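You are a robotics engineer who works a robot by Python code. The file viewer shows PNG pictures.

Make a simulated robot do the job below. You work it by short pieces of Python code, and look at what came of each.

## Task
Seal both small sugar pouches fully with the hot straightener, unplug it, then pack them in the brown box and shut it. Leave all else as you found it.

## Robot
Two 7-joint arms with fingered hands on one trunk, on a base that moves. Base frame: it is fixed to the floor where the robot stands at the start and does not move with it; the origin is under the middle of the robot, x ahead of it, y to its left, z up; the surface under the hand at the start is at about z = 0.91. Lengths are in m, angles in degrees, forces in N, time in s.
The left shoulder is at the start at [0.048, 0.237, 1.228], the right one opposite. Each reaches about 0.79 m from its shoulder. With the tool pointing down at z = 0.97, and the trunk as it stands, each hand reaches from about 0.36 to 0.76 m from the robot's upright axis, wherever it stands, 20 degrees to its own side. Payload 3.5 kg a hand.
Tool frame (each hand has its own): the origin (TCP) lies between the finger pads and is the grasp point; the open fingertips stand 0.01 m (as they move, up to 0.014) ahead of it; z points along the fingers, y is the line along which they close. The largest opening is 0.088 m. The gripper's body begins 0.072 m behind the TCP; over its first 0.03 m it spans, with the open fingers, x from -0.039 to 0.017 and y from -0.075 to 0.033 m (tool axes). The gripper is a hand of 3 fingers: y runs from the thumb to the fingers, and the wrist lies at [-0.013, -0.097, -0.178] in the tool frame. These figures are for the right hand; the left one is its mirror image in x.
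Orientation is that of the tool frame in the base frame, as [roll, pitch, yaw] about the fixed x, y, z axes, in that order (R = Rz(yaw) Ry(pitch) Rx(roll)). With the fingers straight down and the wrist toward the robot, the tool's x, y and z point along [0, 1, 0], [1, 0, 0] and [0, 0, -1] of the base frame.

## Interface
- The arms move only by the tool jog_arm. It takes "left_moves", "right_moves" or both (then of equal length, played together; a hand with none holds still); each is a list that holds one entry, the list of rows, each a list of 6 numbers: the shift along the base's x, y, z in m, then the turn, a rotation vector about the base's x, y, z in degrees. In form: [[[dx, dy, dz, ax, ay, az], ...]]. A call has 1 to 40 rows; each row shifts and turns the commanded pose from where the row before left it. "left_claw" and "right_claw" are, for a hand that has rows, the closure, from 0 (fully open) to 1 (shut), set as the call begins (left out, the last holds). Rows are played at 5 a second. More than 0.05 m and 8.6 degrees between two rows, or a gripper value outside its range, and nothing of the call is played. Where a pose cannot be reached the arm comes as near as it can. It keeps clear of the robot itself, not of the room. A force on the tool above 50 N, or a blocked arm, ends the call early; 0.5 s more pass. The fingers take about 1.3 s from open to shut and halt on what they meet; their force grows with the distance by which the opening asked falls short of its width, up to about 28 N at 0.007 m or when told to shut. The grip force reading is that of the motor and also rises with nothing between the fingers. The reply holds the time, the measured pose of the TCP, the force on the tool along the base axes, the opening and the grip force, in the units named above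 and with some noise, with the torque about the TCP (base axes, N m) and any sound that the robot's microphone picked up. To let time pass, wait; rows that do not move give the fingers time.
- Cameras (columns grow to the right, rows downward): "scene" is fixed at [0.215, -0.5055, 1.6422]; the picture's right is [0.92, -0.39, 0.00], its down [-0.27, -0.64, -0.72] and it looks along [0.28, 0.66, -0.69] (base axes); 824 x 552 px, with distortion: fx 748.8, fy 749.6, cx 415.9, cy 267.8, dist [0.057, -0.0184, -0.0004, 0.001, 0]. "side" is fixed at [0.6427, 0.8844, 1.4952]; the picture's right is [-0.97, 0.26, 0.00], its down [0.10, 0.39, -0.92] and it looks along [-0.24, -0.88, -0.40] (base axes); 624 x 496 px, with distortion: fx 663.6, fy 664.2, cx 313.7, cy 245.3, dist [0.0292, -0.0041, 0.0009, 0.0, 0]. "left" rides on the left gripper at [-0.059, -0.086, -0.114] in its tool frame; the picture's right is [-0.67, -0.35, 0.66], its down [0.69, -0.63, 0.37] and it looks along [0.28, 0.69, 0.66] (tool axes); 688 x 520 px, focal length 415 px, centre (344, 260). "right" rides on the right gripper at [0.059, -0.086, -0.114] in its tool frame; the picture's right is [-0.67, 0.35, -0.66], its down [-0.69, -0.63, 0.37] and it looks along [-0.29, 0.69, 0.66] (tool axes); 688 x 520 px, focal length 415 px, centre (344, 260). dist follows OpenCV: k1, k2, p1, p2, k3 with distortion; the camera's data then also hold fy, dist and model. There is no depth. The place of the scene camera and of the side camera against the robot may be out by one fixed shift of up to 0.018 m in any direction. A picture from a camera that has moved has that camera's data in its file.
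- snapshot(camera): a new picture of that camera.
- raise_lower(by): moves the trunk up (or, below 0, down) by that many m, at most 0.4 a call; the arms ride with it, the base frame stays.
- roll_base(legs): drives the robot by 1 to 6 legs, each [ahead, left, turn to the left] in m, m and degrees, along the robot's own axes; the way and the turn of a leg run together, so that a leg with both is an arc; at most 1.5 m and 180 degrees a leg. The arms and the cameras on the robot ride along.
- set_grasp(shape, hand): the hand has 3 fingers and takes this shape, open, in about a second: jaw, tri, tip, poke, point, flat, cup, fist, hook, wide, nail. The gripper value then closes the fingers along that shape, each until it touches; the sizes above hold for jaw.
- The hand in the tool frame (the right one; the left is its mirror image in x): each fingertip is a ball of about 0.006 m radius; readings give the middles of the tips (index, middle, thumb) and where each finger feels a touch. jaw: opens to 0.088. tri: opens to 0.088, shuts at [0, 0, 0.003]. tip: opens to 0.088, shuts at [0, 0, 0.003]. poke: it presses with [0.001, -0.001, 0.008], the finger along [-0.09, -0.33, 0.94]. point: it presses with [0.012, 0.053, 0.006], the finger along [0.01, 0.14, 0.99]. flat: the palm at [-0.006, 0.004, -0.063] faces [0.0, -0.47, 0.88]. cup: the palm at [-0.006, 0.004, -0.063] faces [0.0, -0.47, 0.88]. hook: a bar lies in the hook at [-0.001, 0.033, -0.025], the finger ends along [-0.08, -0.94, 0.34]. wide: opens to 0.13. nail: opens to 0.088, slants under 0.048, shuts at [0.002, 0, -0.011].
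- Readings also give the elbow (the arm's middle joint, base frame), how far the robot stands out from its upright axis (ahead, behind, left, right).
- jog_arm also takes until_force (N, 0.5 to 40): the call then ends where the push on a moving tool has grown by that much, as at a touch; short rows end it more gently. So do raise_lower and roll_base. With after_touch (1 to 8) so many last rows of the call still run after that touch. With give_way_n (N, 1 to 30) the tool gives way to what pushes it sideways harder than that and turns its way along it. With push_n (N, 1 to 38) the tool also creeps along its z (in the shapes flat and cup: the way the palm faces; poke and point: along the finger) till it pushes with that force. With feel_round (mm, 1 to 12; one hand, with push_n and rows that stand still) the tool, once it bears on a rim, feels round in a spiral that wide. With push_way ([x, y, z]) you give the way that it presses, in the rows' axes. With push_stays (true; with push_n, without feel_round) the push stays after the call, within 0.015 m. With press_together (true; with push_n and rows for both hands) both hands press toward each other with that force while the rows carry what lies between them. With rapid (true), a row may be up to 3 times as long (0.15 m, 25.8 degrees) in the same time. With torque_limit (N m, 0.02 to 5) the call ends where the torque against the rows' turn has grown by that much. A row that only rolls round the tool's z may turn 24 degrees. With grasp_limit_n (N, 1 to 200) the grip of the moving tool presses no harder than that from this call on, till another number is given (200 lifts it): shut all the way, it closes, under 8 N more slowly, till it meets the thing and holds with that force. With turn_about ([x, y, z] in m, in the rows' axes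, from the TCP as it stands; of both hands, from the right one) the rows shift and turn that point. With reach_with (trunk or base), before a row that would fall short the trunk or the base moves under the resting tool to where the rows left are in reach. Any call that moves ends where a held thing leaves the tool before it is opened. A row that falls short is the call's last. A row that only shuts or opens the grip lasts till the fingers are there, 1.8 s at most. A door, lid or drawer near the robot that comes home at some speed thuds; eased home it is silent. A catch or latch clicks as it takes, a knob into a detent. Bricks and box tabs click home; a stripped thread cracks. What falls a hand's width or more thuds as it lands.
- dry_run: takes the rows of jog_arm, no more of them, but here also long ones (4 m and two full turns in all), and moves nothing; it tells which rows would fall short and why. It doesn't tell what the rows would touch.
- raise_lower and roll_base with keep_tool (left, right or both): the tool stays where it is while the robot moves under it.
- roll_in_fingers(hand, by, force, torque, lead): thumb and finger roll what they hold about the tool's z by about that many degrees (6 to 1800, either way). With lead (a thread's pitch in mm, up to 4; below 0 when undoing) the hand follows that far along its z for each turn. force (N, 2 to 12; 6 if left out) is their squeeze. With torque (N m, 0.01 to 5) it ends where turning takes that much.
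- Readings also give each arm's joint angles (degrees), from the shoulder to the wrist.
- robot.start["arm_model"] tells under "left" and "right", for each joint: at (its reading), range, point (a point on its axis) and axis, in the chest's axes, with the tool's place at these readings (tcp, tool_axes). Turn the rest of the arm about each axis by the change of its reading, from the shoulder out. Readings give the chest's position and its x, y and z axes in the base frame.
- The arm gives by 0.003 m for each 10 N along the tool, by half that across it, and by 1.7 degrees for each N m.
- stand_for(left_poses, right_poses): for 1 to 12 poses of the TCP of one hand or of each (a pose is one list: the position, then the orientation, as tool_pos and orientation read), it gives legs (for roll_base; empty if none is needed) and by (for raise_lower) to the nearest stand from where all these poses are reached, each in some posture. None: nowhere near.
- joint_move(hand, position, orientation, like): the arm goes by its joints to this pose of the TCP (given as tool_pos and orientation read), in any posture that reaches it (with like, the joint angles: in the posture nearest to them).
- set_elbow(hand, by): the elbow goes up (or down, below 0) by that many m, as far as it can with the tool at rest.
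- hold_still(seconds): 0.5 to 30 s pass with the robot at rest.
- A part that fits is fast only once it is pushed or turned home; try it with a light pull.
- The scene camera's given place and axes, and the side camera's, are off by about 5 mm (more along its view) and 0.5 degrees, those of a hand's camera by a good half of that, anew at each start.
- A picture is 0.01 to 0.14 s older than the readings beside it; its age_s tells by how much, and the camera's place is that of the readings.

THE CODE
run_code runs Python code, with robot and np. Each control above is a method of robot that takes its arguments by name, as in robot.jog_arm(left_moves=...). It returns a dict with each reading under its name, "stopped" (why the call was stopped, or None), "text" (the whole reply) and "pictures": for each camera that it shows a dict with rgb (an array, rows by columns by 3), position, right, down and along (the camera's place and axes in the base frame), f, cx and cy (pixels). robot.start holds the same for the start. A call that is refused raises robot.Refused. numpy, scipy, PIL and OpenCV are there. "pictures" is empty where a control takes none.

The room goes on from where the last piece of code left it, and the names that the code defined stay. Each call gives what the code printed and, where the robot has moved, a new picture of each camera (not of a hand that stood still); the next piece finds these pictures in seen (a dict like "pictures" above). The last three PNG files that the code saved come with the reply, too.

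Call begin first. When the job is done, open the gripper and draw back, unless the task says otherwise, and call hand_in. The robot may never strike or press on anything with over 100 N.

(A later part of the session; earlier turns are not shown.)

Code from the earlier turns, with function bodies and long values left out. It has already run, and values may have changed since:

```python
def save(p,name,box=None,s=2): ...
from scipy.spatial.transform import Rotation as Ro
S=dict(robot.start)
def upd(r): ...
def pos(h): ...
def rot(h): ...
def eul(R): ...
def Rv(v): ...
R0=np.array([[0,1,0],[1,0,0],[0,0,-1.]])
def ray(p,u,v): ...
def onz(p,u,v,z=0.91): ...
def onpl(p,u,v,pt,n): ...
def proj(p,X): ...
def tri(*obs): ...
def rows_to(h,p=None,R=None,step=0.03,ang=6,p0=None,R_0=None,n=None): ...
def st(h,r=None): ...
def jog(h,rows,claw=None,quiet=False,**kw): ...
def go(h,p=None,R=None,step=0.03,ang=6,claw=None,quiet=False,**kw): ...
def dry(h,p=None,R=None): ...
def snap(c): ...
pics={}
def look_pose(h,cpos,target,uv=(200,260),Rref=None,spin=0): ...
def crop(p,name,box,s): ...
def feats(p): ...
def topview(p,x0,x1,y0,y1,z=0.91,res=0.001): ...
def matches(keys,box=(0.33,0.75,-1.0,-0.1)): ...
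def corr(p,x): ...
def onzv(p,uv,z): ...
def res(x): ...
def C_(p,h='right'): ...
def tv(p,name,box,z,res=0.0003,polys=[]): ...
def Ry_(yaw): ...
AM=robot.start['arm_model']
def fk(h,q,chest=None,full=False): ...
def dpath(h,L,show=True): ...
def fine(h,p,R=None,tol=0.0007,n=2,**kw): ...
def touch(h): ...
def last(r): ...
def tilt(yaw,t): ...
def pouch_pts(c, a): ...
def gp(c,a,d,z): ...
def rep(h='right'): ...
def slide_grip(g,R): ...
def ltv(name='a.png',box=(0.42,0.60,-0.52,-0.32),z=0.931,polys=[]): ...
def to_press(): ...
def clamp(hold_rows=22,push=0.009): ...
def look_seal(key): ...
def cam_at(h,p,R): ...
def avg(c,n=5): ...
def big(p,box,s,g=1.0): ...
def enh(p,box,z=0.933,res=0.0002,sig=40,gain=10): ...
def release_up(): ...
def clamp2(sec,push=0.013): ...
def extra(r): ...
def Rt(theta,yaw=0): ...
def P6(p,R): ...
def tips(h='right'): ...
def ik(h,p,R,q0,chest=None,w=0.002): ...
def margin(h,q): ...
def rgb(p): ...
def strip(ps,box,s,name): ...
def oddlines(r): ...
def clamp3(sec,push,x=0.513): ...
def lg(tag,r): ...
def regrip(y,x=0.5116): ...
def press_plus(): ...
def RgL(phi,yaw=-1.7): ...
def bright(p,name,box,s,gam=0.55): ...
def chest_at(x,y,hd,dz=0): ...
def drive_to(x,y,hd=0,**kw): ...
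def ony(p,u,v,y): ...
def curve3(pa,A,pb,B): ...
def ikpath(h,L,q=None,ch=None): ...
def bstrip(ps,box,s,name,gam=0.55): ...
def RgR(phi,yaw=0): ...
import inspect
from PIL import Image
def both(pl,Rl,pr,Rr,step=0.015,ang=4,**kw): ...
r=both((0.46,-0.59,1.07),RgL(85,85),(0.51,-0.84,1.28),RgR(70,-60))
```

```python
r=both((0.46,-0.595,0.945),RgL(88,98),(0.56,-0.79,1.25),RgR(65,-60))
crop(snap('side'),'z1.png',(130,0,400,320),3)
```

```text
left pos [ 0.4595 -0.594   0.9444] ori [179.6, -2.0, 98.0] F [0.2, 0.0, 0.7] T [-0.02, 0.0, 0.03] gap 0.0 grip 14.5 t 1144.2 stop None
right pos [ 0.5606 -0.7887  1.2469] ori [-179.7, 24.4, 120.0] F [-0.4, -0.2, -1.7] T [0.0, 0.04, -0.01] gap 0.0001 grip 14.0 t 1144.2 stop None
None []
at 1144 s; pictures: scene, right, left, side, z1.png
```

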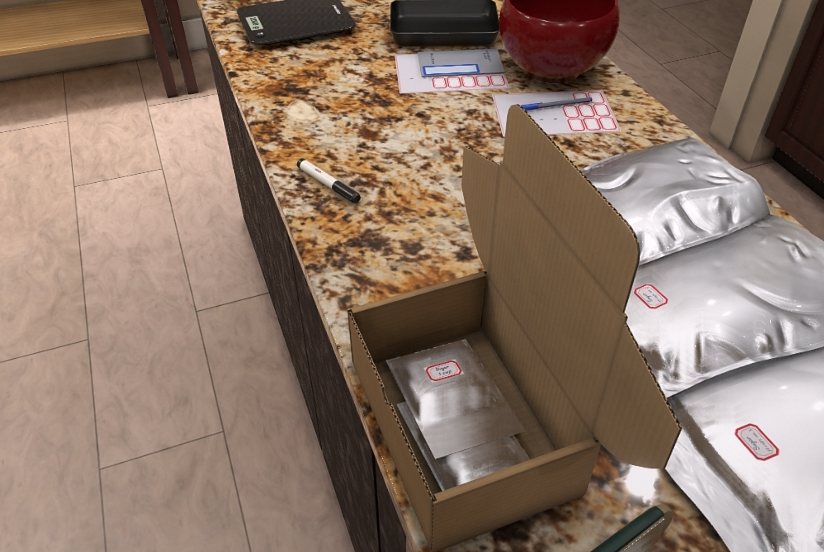

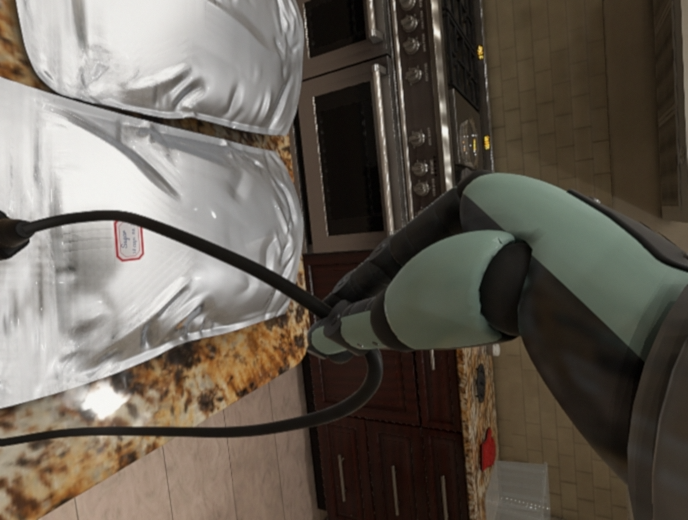

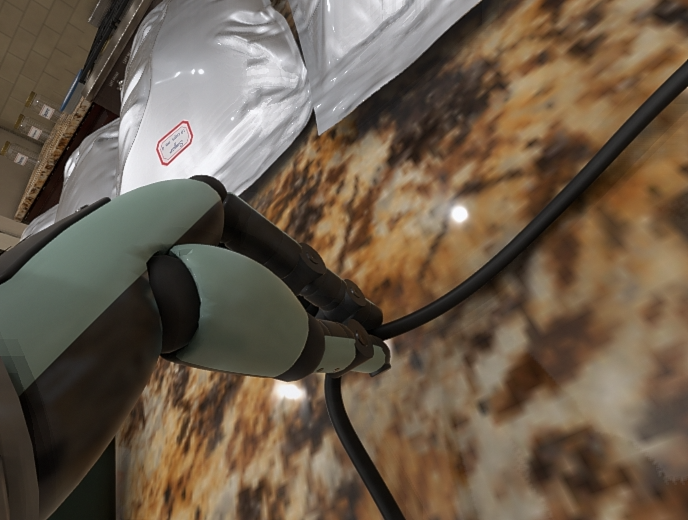

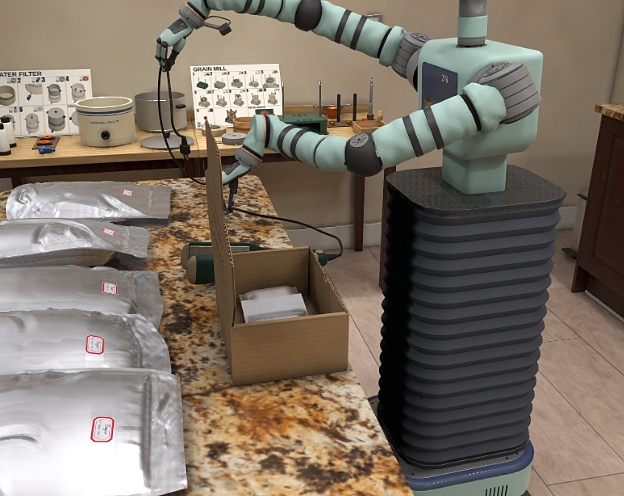

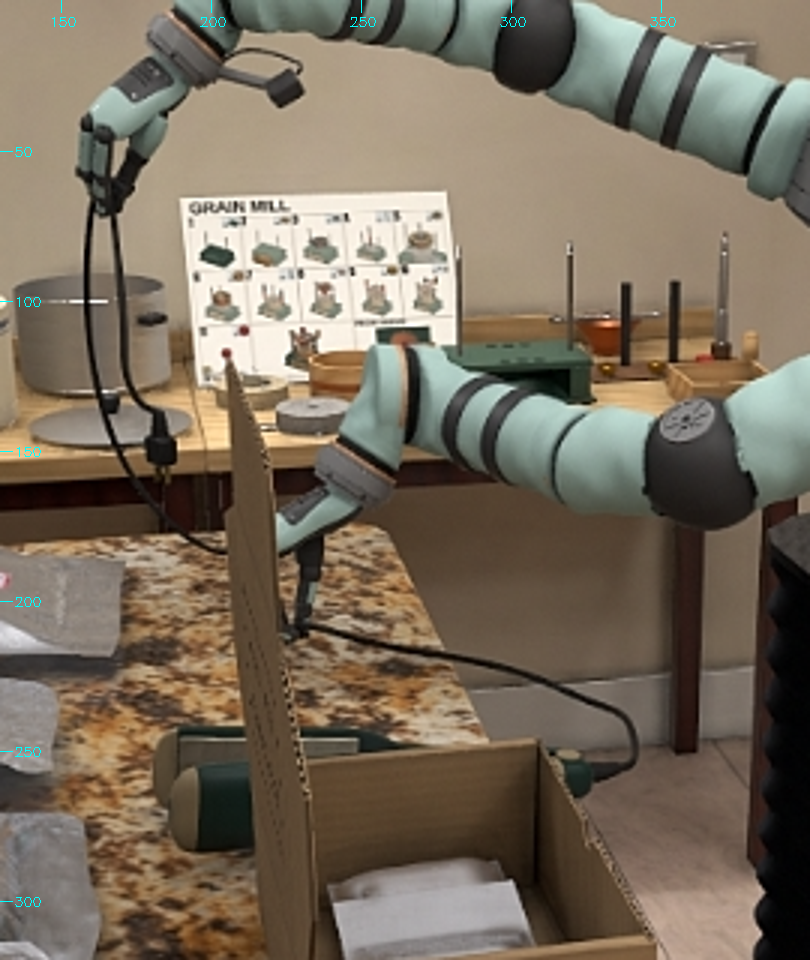

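```python
dpath('right',[((0.60,-0.70,1.16),RgR(60,-50))])
r=go('right',(0.60,-0.70,1.16),RgR(60,-50),step=0.012,ang=3)
print(S['right_joint angles'],S['right_elbow'])
crop(snap('side'),'z1.png',(130,0,400,320),3)
```

```text
1 every row is in reach
right pos [ 0.6001 -0.7026  1.1615] ori [179.7, 30.2, 130.0] F [0.2, -0.1, -0.4] T [0.0, 0.06, -0.02] gap 0.0001 grip 13.6 t 1148.8 stop None
[100.4, 42.1, -87.8, 55.7, 96.2, -56.5, 8.0] [0.2124, -0.8384, 1.3235]
at 1149 s; pictures: scene, right, side, z1.png
```

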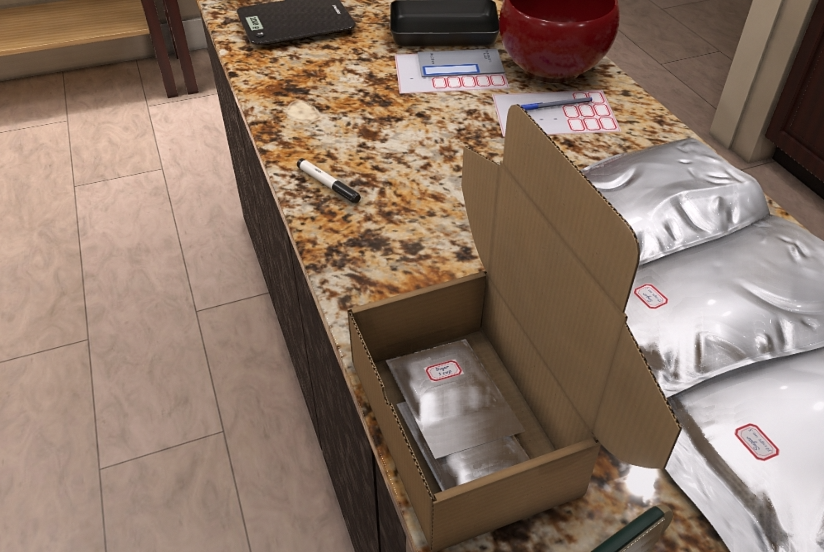

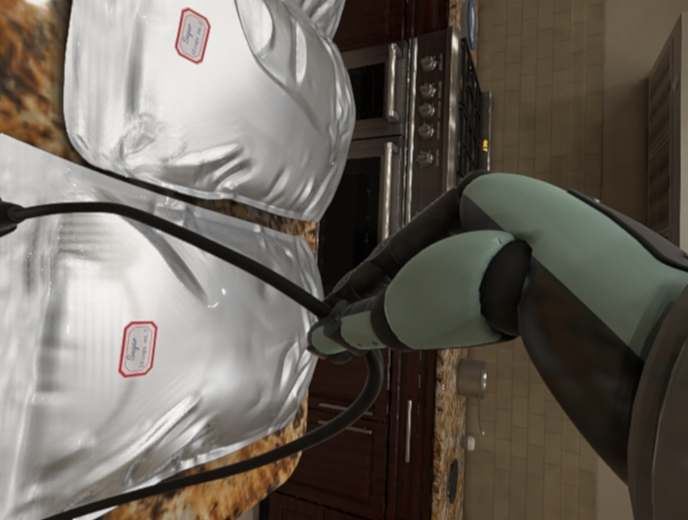

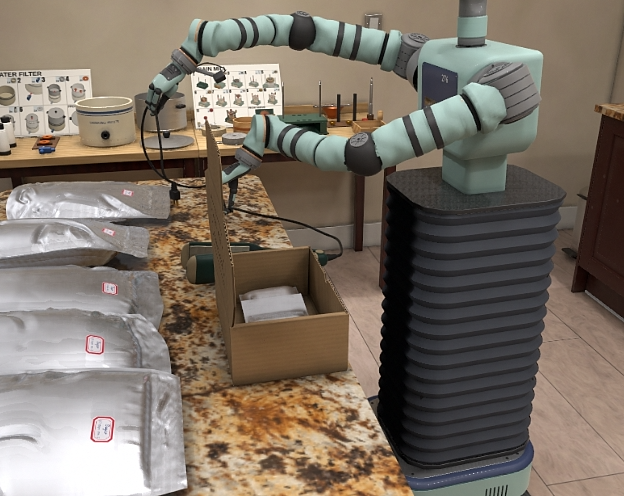

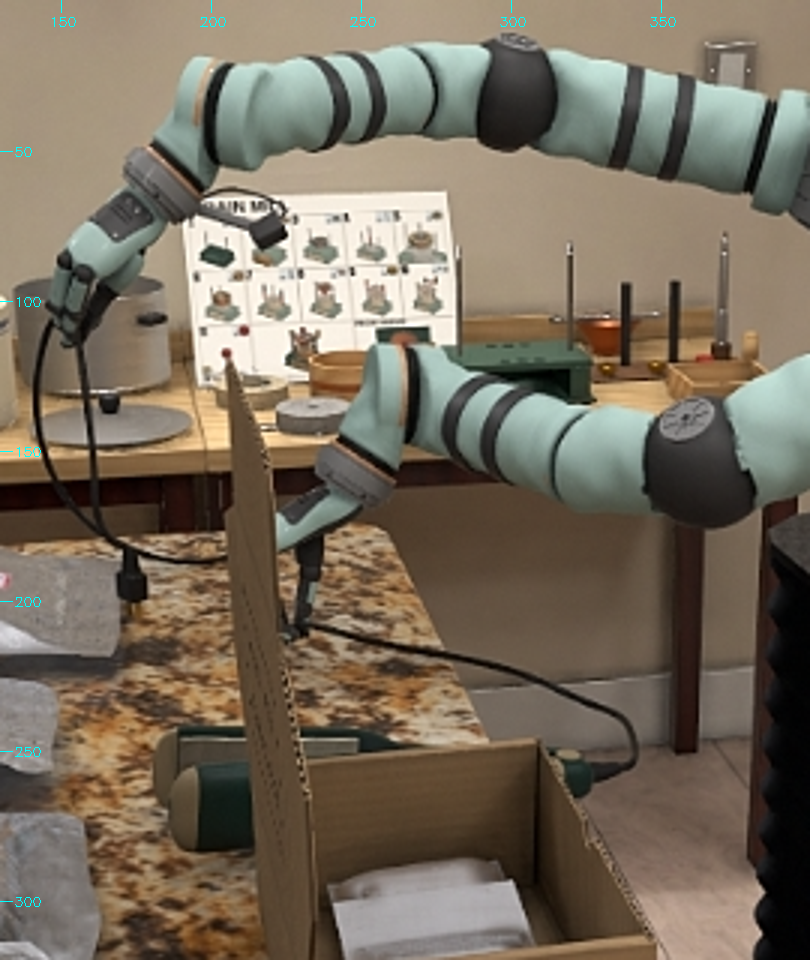

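```python
go('left',(0.46,-0.595,0.929),None,step=0.005,until_force=4)
jog('left',[[0,0,0,0,0,0]]*4,claw=0.6)
p1=snap('side')
go('left',(0.45,-0.58,1.0),None,step=0.015)
r=robot.hold_still(seconds=1.0); print(oddlines(r))
crop(snap('side'),'z1.png',(130,0,400,320),3)
```

```text
left pos [ 0.4596 -0.5949  0.9303] ori [179.7, -2.0, 98.0] F [0.6, -0.3, 0.5] T [-0.03, 0.0, 0.01] gap 0.0 grip 14.4 t 1151.3 stop None
left pos [ 0.458  -0.5961  0.9288] ori [179.7, -2.0, 97.9] F [-0.3, -0.7, 0.5] T [0.0, 0.01, 0.0] gap 0.0352 grip 0.0 t 1153.1 stop None
left pos [ 0.4522 -0.5781  1.0009] ori [179.7, -2.0, 97.9] F [-0.5, -0.4, -0.5] T [0.02, 0.0, -0.01] gap 0.0352 grip 0.1 t 1154.6 stop None
[]
at 1156 s; pictures: scene, left, side, z1.png
```

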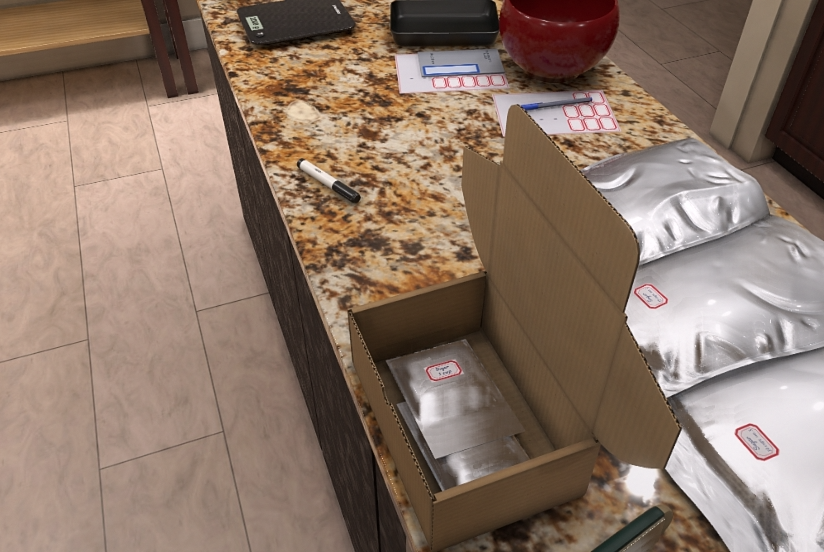

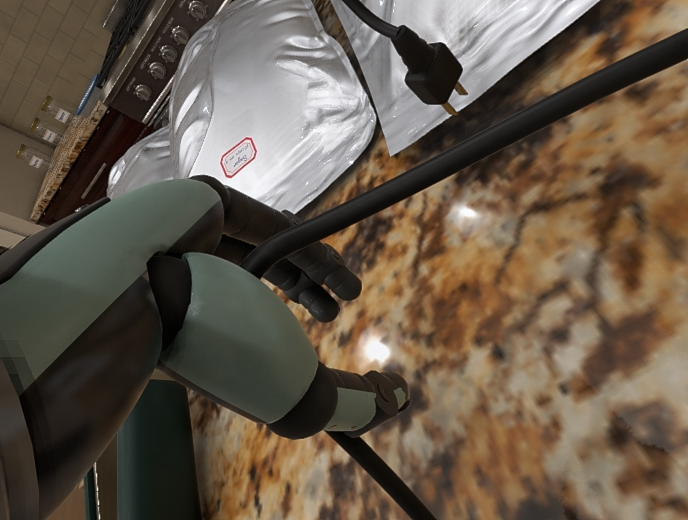

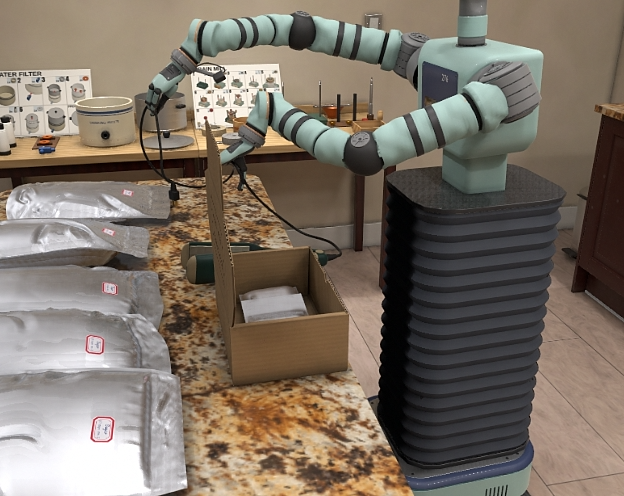

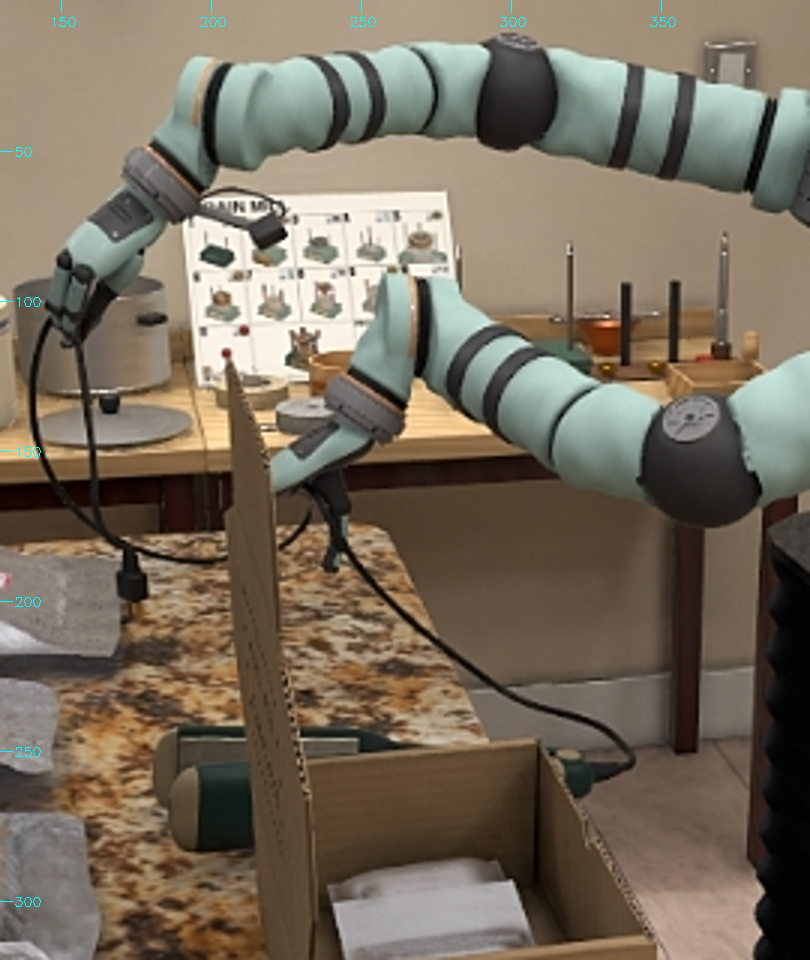

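```python
jog('left',[[0,0,0,0,0,0]]*3,claw=0.1)
go('left',(0.44,-0.56,1.12),None,step=0.012)
r=robot.hold_still(seconds=1.0); print(oddlines(r))
crop(snap('side'),'z1.png',(130,0,400,320),3)
```

```text
left pos [ 0.4521 -0.5784  1.0013] ori [179.7, -2.0, 97.9] F [-0.1, -0.6, 0.2] T [-0.02, -0.01, 0.03] gap 0.0818 grip 0.1 t 1157.0 stop None
left pos [ 0.4399 -0.5599  1.1194] ori [179.7, -2.0, 97.9] F [-0.5, -0.4, -0.6] T [0.01, -0.04, -0.03] gap 0.081 grip 0.1 t 1159.9 stop None
[]
at 1161 s; pictures: scene, left, side, z1.png
```

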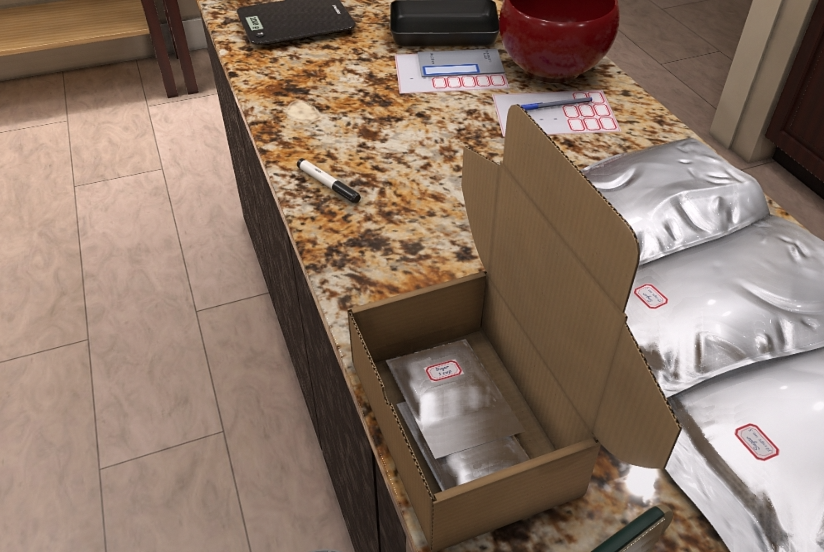

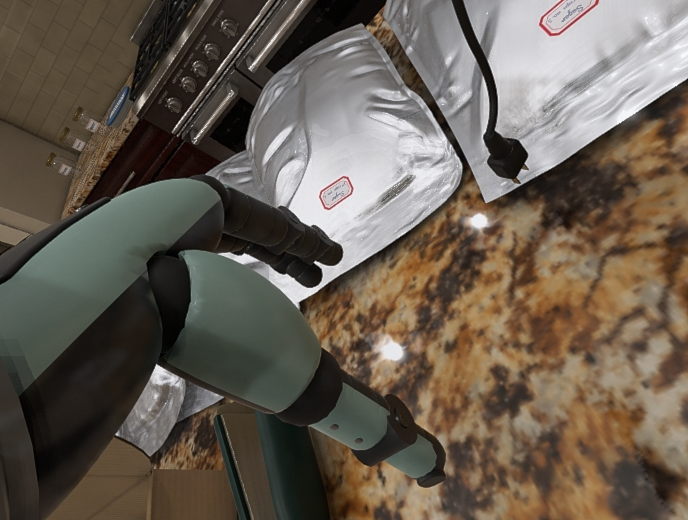

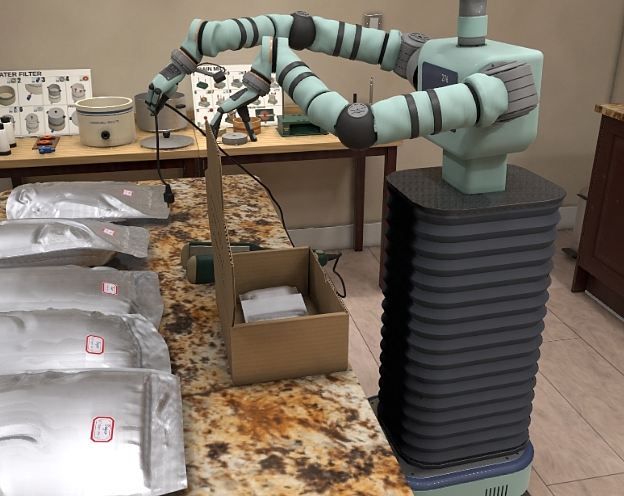

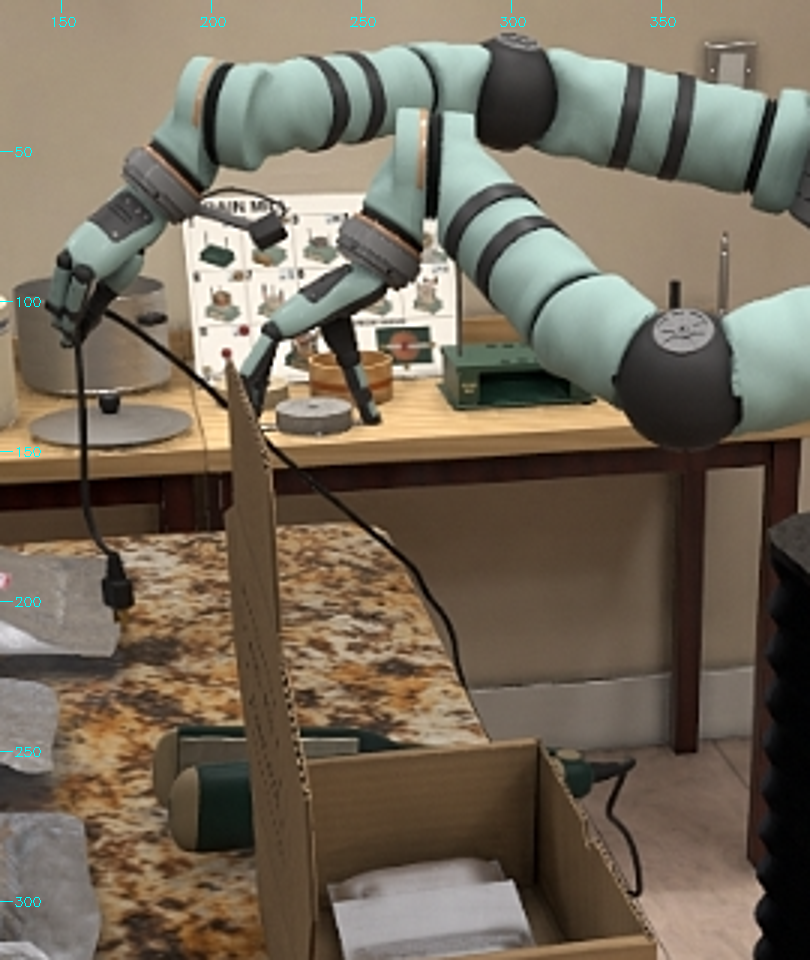

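```python
for i in range(2):
    r=upd(robot.hold_still(seconds=6)); print(r['right_mean force'],r['left_mean force'])
p=snap('right'); pics['bag_r']=p
P,R=look_pose('left',(0.36,-0.45,1.42),(0.72,-0.62,0.93),uv=(480,260),Rref=rot('left'))
print(P,eul(R)); dpath('left',[(P,R)])
ikpath('left',[(P,R)])
Image.fromarray(p['rgb']).save('z1.png')
```

```text
[-0.02, 0.04, -0.72] [-0.03, 0.02, 0.09]
[-0.04, -0.02, -0.75] [0.04, -0.05, -0.01]
[ 0.4549 -0.4393  1.296 ] [176.8393  18.7656  83.0931]
2 every row is in reach
   [  81.   30.  -16.   83.   95. -126.   88.] 0.0 0.0 38 [ 0.23 -0.23  1.24] [ 0.36 -0.36  1.45]
at 1175 s; pictures: scene, side, z1.png
```

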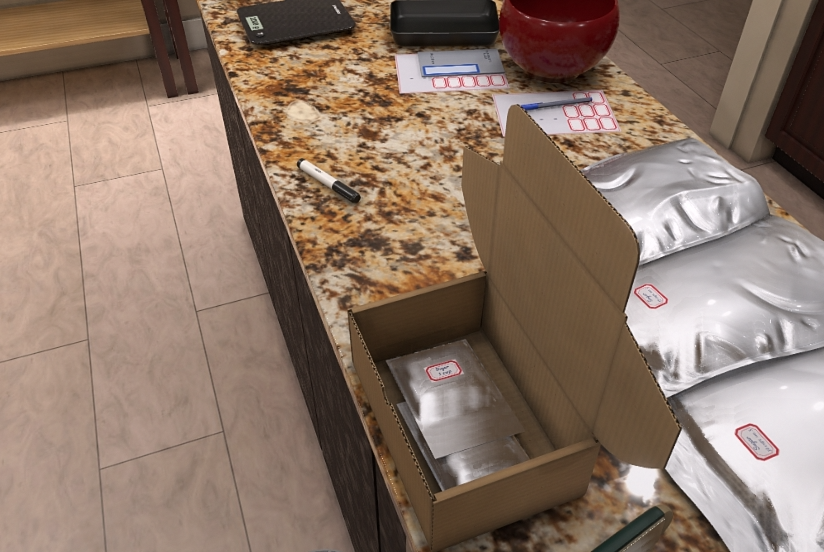

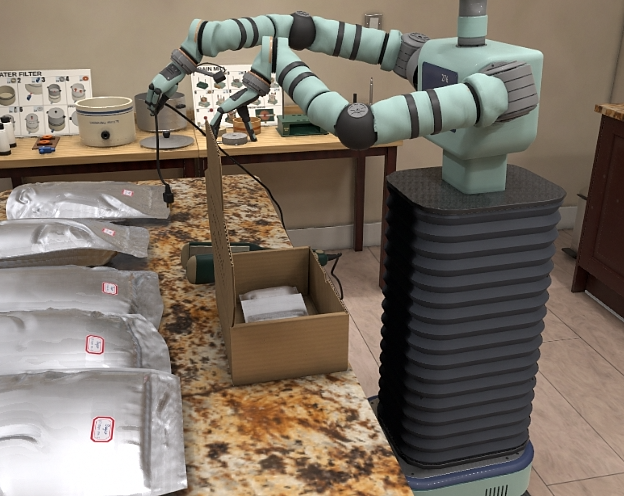

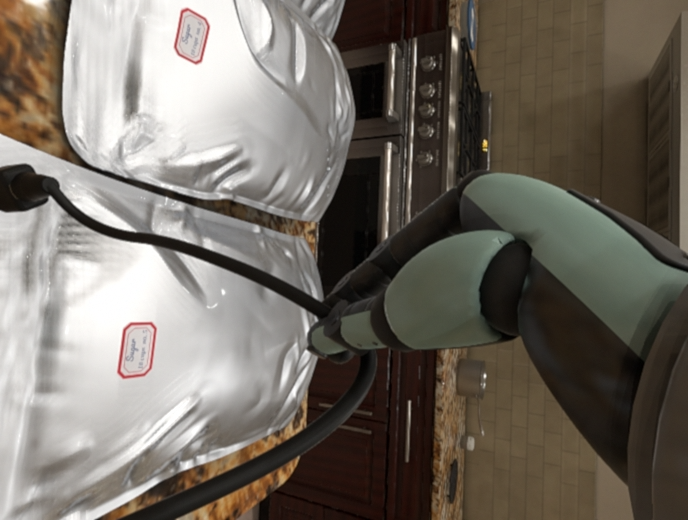

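```python
go('left',P,R,step=0.03)
p=snap('left'); pics['bag_l']=p
tv(p,'z1.png',(0.25,1.1,-1.05,-0.2),0.93,res=0.001)
```

```text
left pos [ 0.4537 -0.4385  1.296 ] ori [177.2, 18.7, 83.6] F [-0.4, 0.2, -0.7] T [0.01, -0.03, 0.0] gap 0.081 grip 0.2 t 1177.4 stop None
at 1178 s; pictures: scene, left, side, z1.png
```

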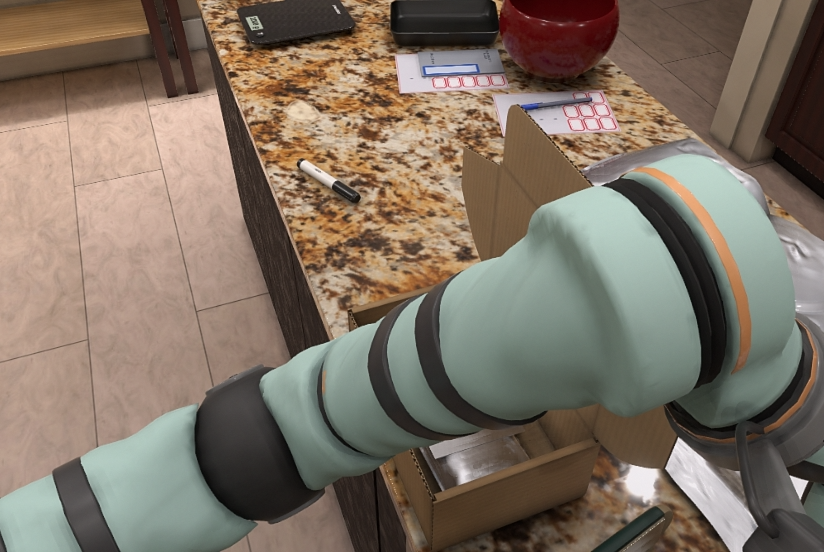

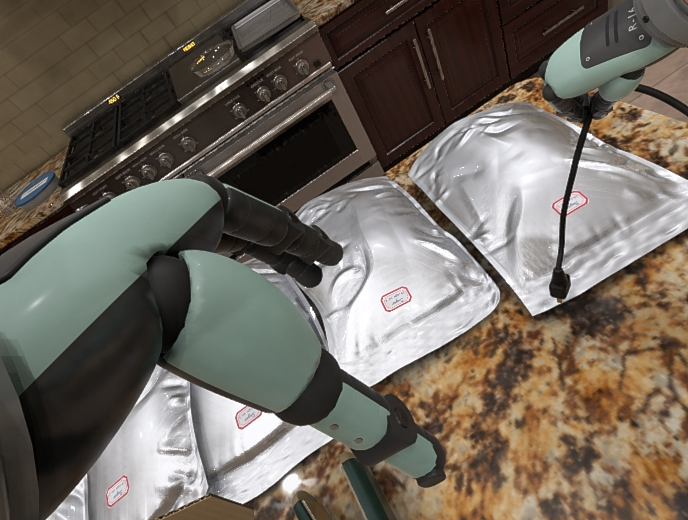

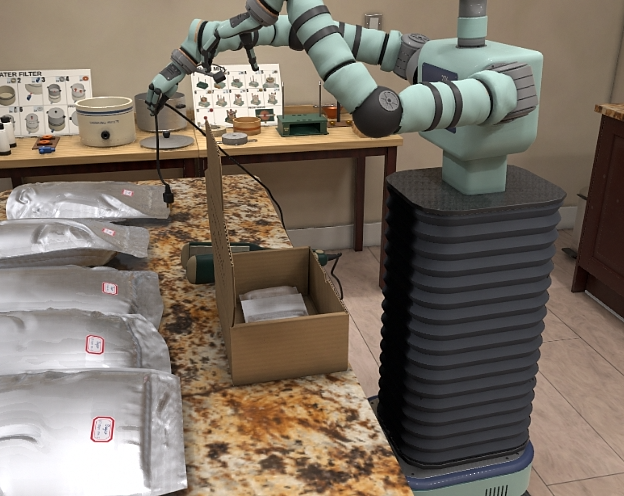

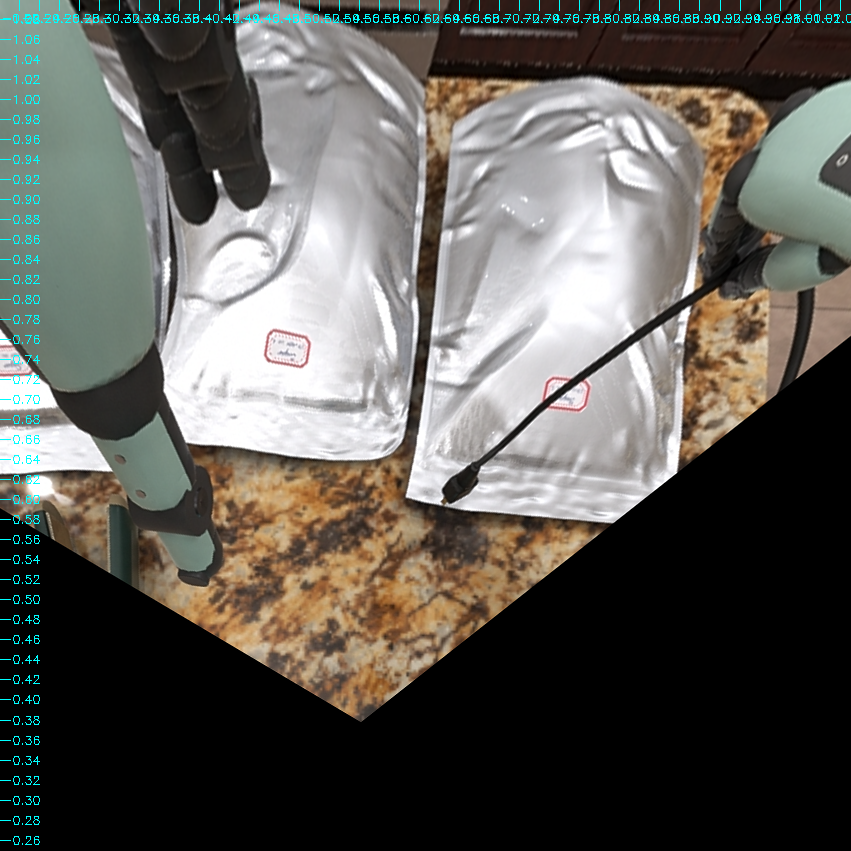

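```python
P,R=look_pose('left',(0.27,-0.30,1.22),(0.44,-0.35,0.93),uv=(500,250),Rref=R0)
print(P,eul(R)); dpath('left',[(P,R)])
ikpath('left',[(P,R)])
P2,R2=look_pose('left',(0.33,-0.33,1.25),(0.43,-0.35,0.93),uv=(520,300),Rref=R0)
print(P2,eul(R2)); dpath('left',[(P2,R2)])
ikpath('left',[(P2,R2)])
```

```text
[ 0.3557 -0.2633  1.0942] [-177.8009    7.9396   85.1112]
2 every row is in reach
   [  37.   45.   -3.  117.   96. -127.   78.] 0.0 0.0 27 [ 0.1  -0.09  1.08] [ 0.27 -0.22  1.27]
[ 0.3988 -0.2867  1.1162] [-170.8087    6.5884   87.9379]
2 every row is in reach
   [  52.   46.  -15.  102.  101. -129.   84.] 0.0 0.0 35 [ 0.15 -0.11  1.13] [ 0.33 -0.25  1.3 ]
at 1178 s; pictures: scene, side
```

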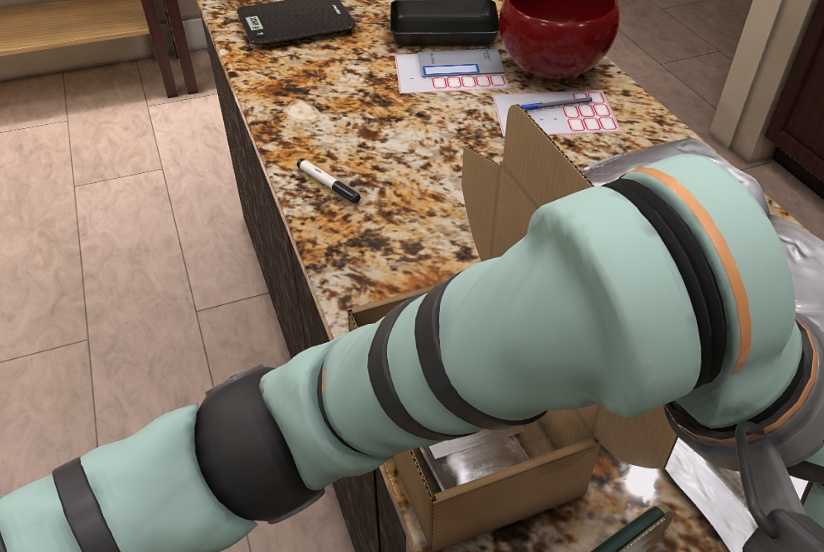

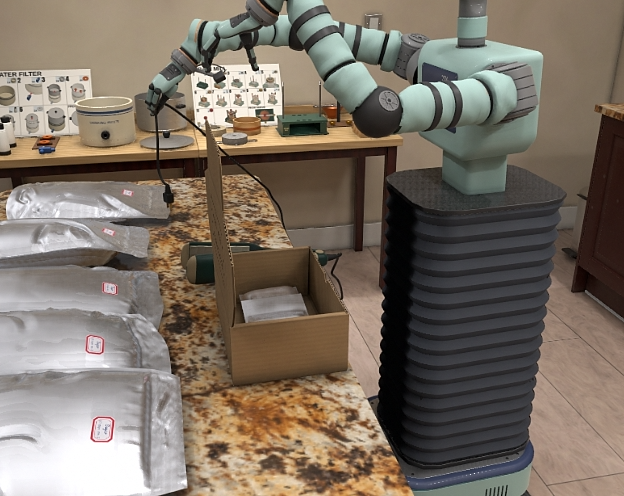

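```python
go('left',P2,R2,step=0.03,until_force=6)
a=avg('left',3); pics['st1']=a
go('left',P,R,step=0.03,until_force=6)
b=avg('left',3); pics['st2']=b
Image.fromarray(np.uint8(a['rgb'])).save('z1.png')
tv(a,'z2.png',(0.2,0.64,-0.48,-0.18),0.935,res=0.0005)
tv(b,'z3.png',(0.2,0.64,-0.48,-0.18),0.935,res=0.0005)
```

```text
left pos [ 0.4002 -0.286   1.1164] ori [-171.0, 6.8, 87.5] F [0.2, 0.0, -1.1] T [0.0, -0.02, 0.01] gap 0.081 grip 0.0 t 1188.2 stop None
left pos [ 0.3534 -0.2651  1.0934] ori [-177.3, 8.0, 85.5] F [-0.4, 0.1, -0.1] T [0.01, -0.04, 0.01] gap 0.081 grip 0.1 t 1191.8 stop None
at 1192 s; pictures: scene, left, side, z1.png, z2.png, z3.png
```

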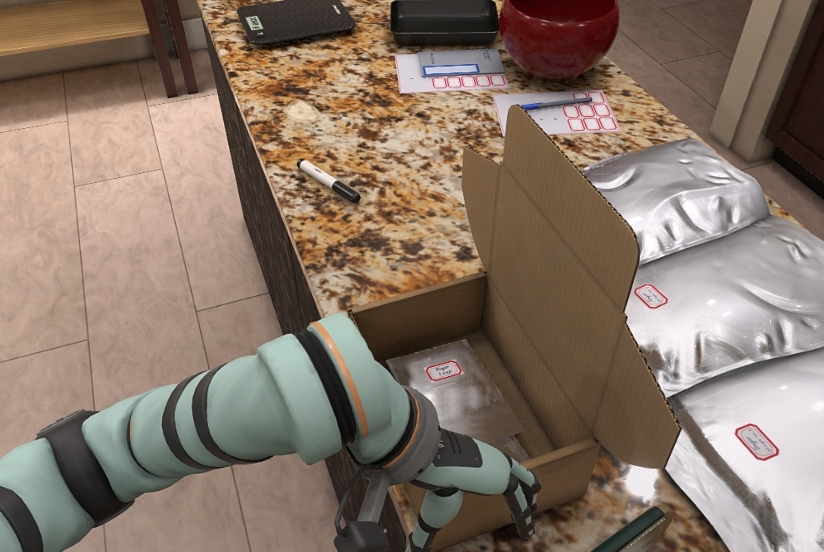

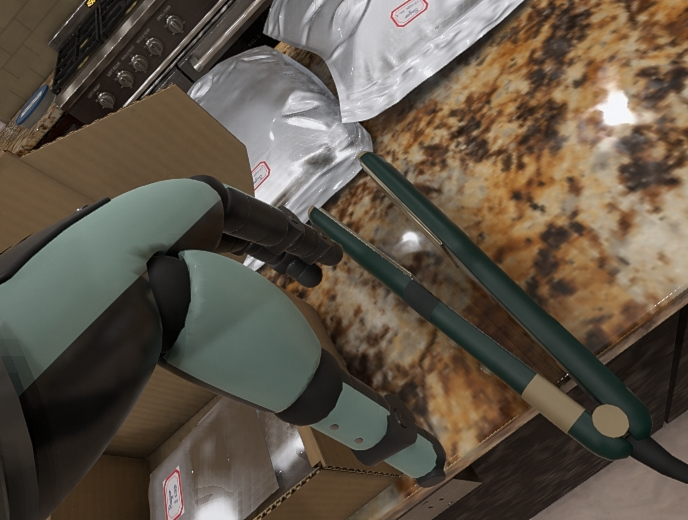

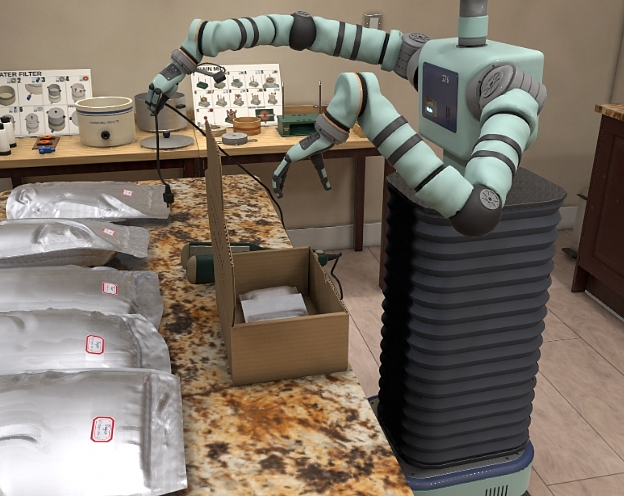

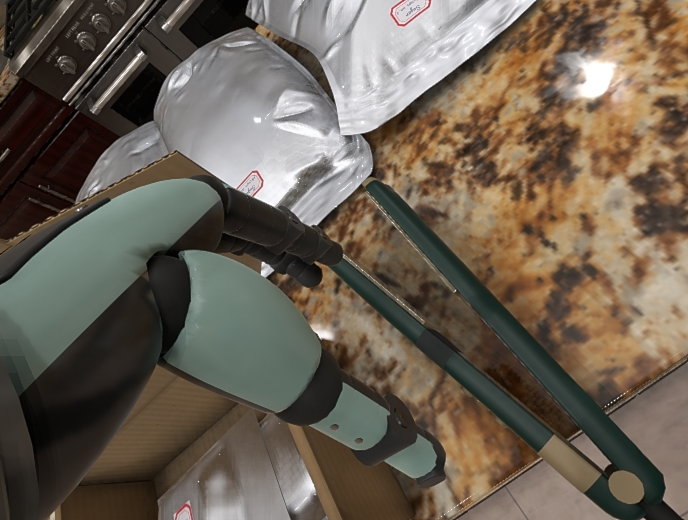

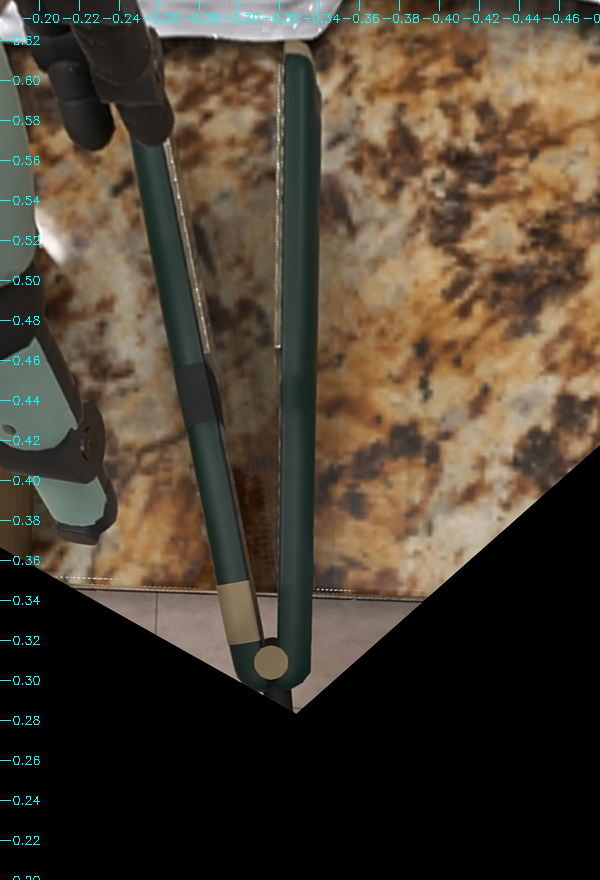

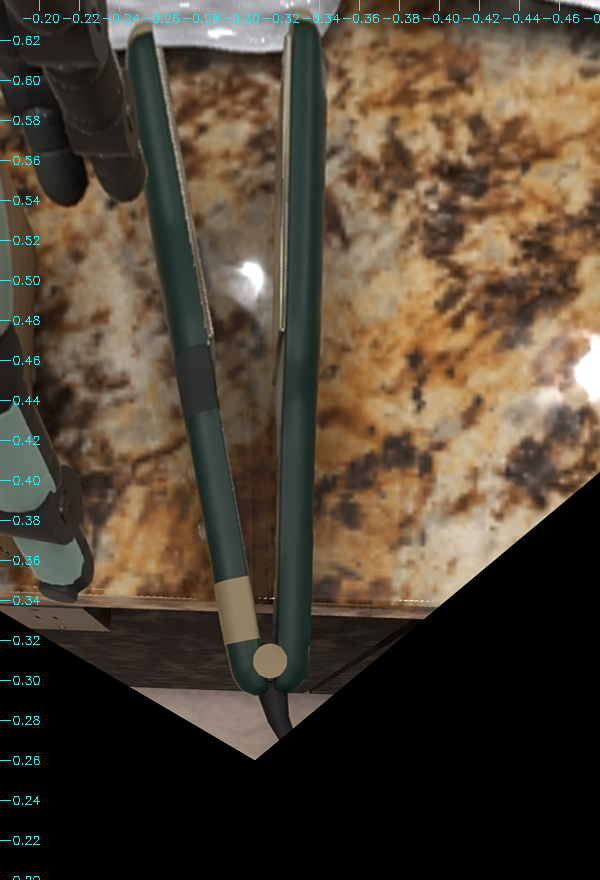

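```python
a,b=pics['st1'],pics['st2']
print('hinge',tri((a,626,487),(b,610,421)))
print('plate end',tri((a,456,291),(b,441,245)))
print('tip',tri((a,371,181),(b,366,154)))
print('tan',tri((a,555,436),(b,535,374)),tri((a,539,455),(b,521,396)))
print(np.array(AM['left']['range']))
for phi in (45,60):
  for nm,Rf in (('RgL',RgL(phi,0)),('RgR',RgR(phi,0))):
    print(phi,nm)
    H=np.array([0.305,-0.315,0.935]); piv=np.array([0.305,-0.342,0.911])
    L=[]
    for t in (90,60,30,0):
        L.append((piv+Rv([t,0,0])@(H-piv),Rv([t-90,0,0])@Rf))
    ikpath('left',L)
crop(a,'z1.png',(500,380,688,520),5); crop(b,'z2.png',(500,340,688,500),5)
```

```text
hinge (array([ 0.309 , -0.315 ,  0.9364]), [0.0005, 0.0005])
plate end (array([ 0.4553, -0.3192,  0.9604]), [0.001, 0.001])
tip (array([ 0.5784, -0.3301,  0.9732]), [0.0004, 0.0004])
tan (array([ 0.3485, -0.3037,  0.9476]), [0.0011, 0.0011]) (array([ 0.3459, -0.2882,  0.9409]), [0.0009, 0.0009])
[[ -66.  170.]
 [ -23.  147.]
 [-147.  147.]
 [   2.  144.]
 [-164.  164.]
 [-164.  164.]
 [-172.  172.]]
45 RgL
   [ 14.  50. -30. 126.  59. -52. -40.] 0.0 0.0 18 [-0.01 -0.06  1.04] [ 0.19 -0.27  1.07]
   [ -2.  33.  -8. 114. 104. -49. -84.] 0.0 0.0 30 [-0.09 -0.12  0.98] [ 0.19 -0.2   1.01]
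   [ -3.  17.   4.  97. 142. -68. -99.] 0.0 0.0 22 [-0.1  -0.19  0.95] [ 0.19 -0.17  0.93]
   [  2.   2.  18.  77. 163. -93. -90.] 0.0 0.0 1 [-0.07 -0.26  0.93] [ 0.19 -0.18  0.84]
45 RgR
   [  10.    2.  -35.  115.   -4. -132.  171.] 0.0 0.0 1 [-0.03 -0.29  0.94] [ 0.17 -0.46  1.05]
   [   5.   -1.  -18.  128.   18. -123.  167.] 0.0 0.0 5 [-0.05 -0.29  0.94] [ 0.17 -0.37  1.1 ]
   [   1.   -1.    2.  130.   48. -114.  165.] 0.0 0.0 7 [-0.07 -0.29  0.93] [ 0.17 -0.28  1.09]
   [  -1.   -1.   17.  120.   78. -104.  159.] 0.0 0.0 13 [-0.09 -0.28  0.93] [ 0.17 -0.2   1.03]
60 RgL
   [ 14.  31. -14. 120.  80. -89. -38.] 0.0 0.0 24 [-0.   -0.14  0.98] [ 0.23 -0.27  1.1 ]
   [  5.  22.   3. 109. 108. -83. -62.] 0.0 0.0 35 [-0.05 -0.17  0.96] [ 0.23 -0.19  1.04]
   [  5.  14.  13.  91. 139. -92. -75.] 0.0 0.0 25 [-0.05 -0.21  0.95] [ 0.23 -0.14  0.94]
   [  12.    1.   29.   67.  163. -117.  -66.] 0.0 0.0 1 [-0.02 -0.27  0.94] [ 0.23 -0.15  0.84]
60 RgR
   [  15.   -4.  -28.  112.   11. -149.  169.] 0.0 0.0 3 [-0.01 -0.32  0.95] [ 0.21 -0.46  1.09]
   [  12.   -8.   -8.  125.   33. -143.  161.] 0.0 0.0 11 [-0.02 -0.33  0.95] [ 0.21 -0.36  1.12]
   [  12.  -10.   16.  125.   67. -142.  161.] 0.0 0.0 11 [-0.02 -0.33  0.94] [ 0.21 -0.25  1.1 ]
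   [  10.   -7.   30.  112.   95. -133.  158.] 0.0 0.0 14 [-0.03 -0.3   0.94] [ 0.21 -0.17  1.03]
at 1192 s; pictures: z1.png, z2.png
```

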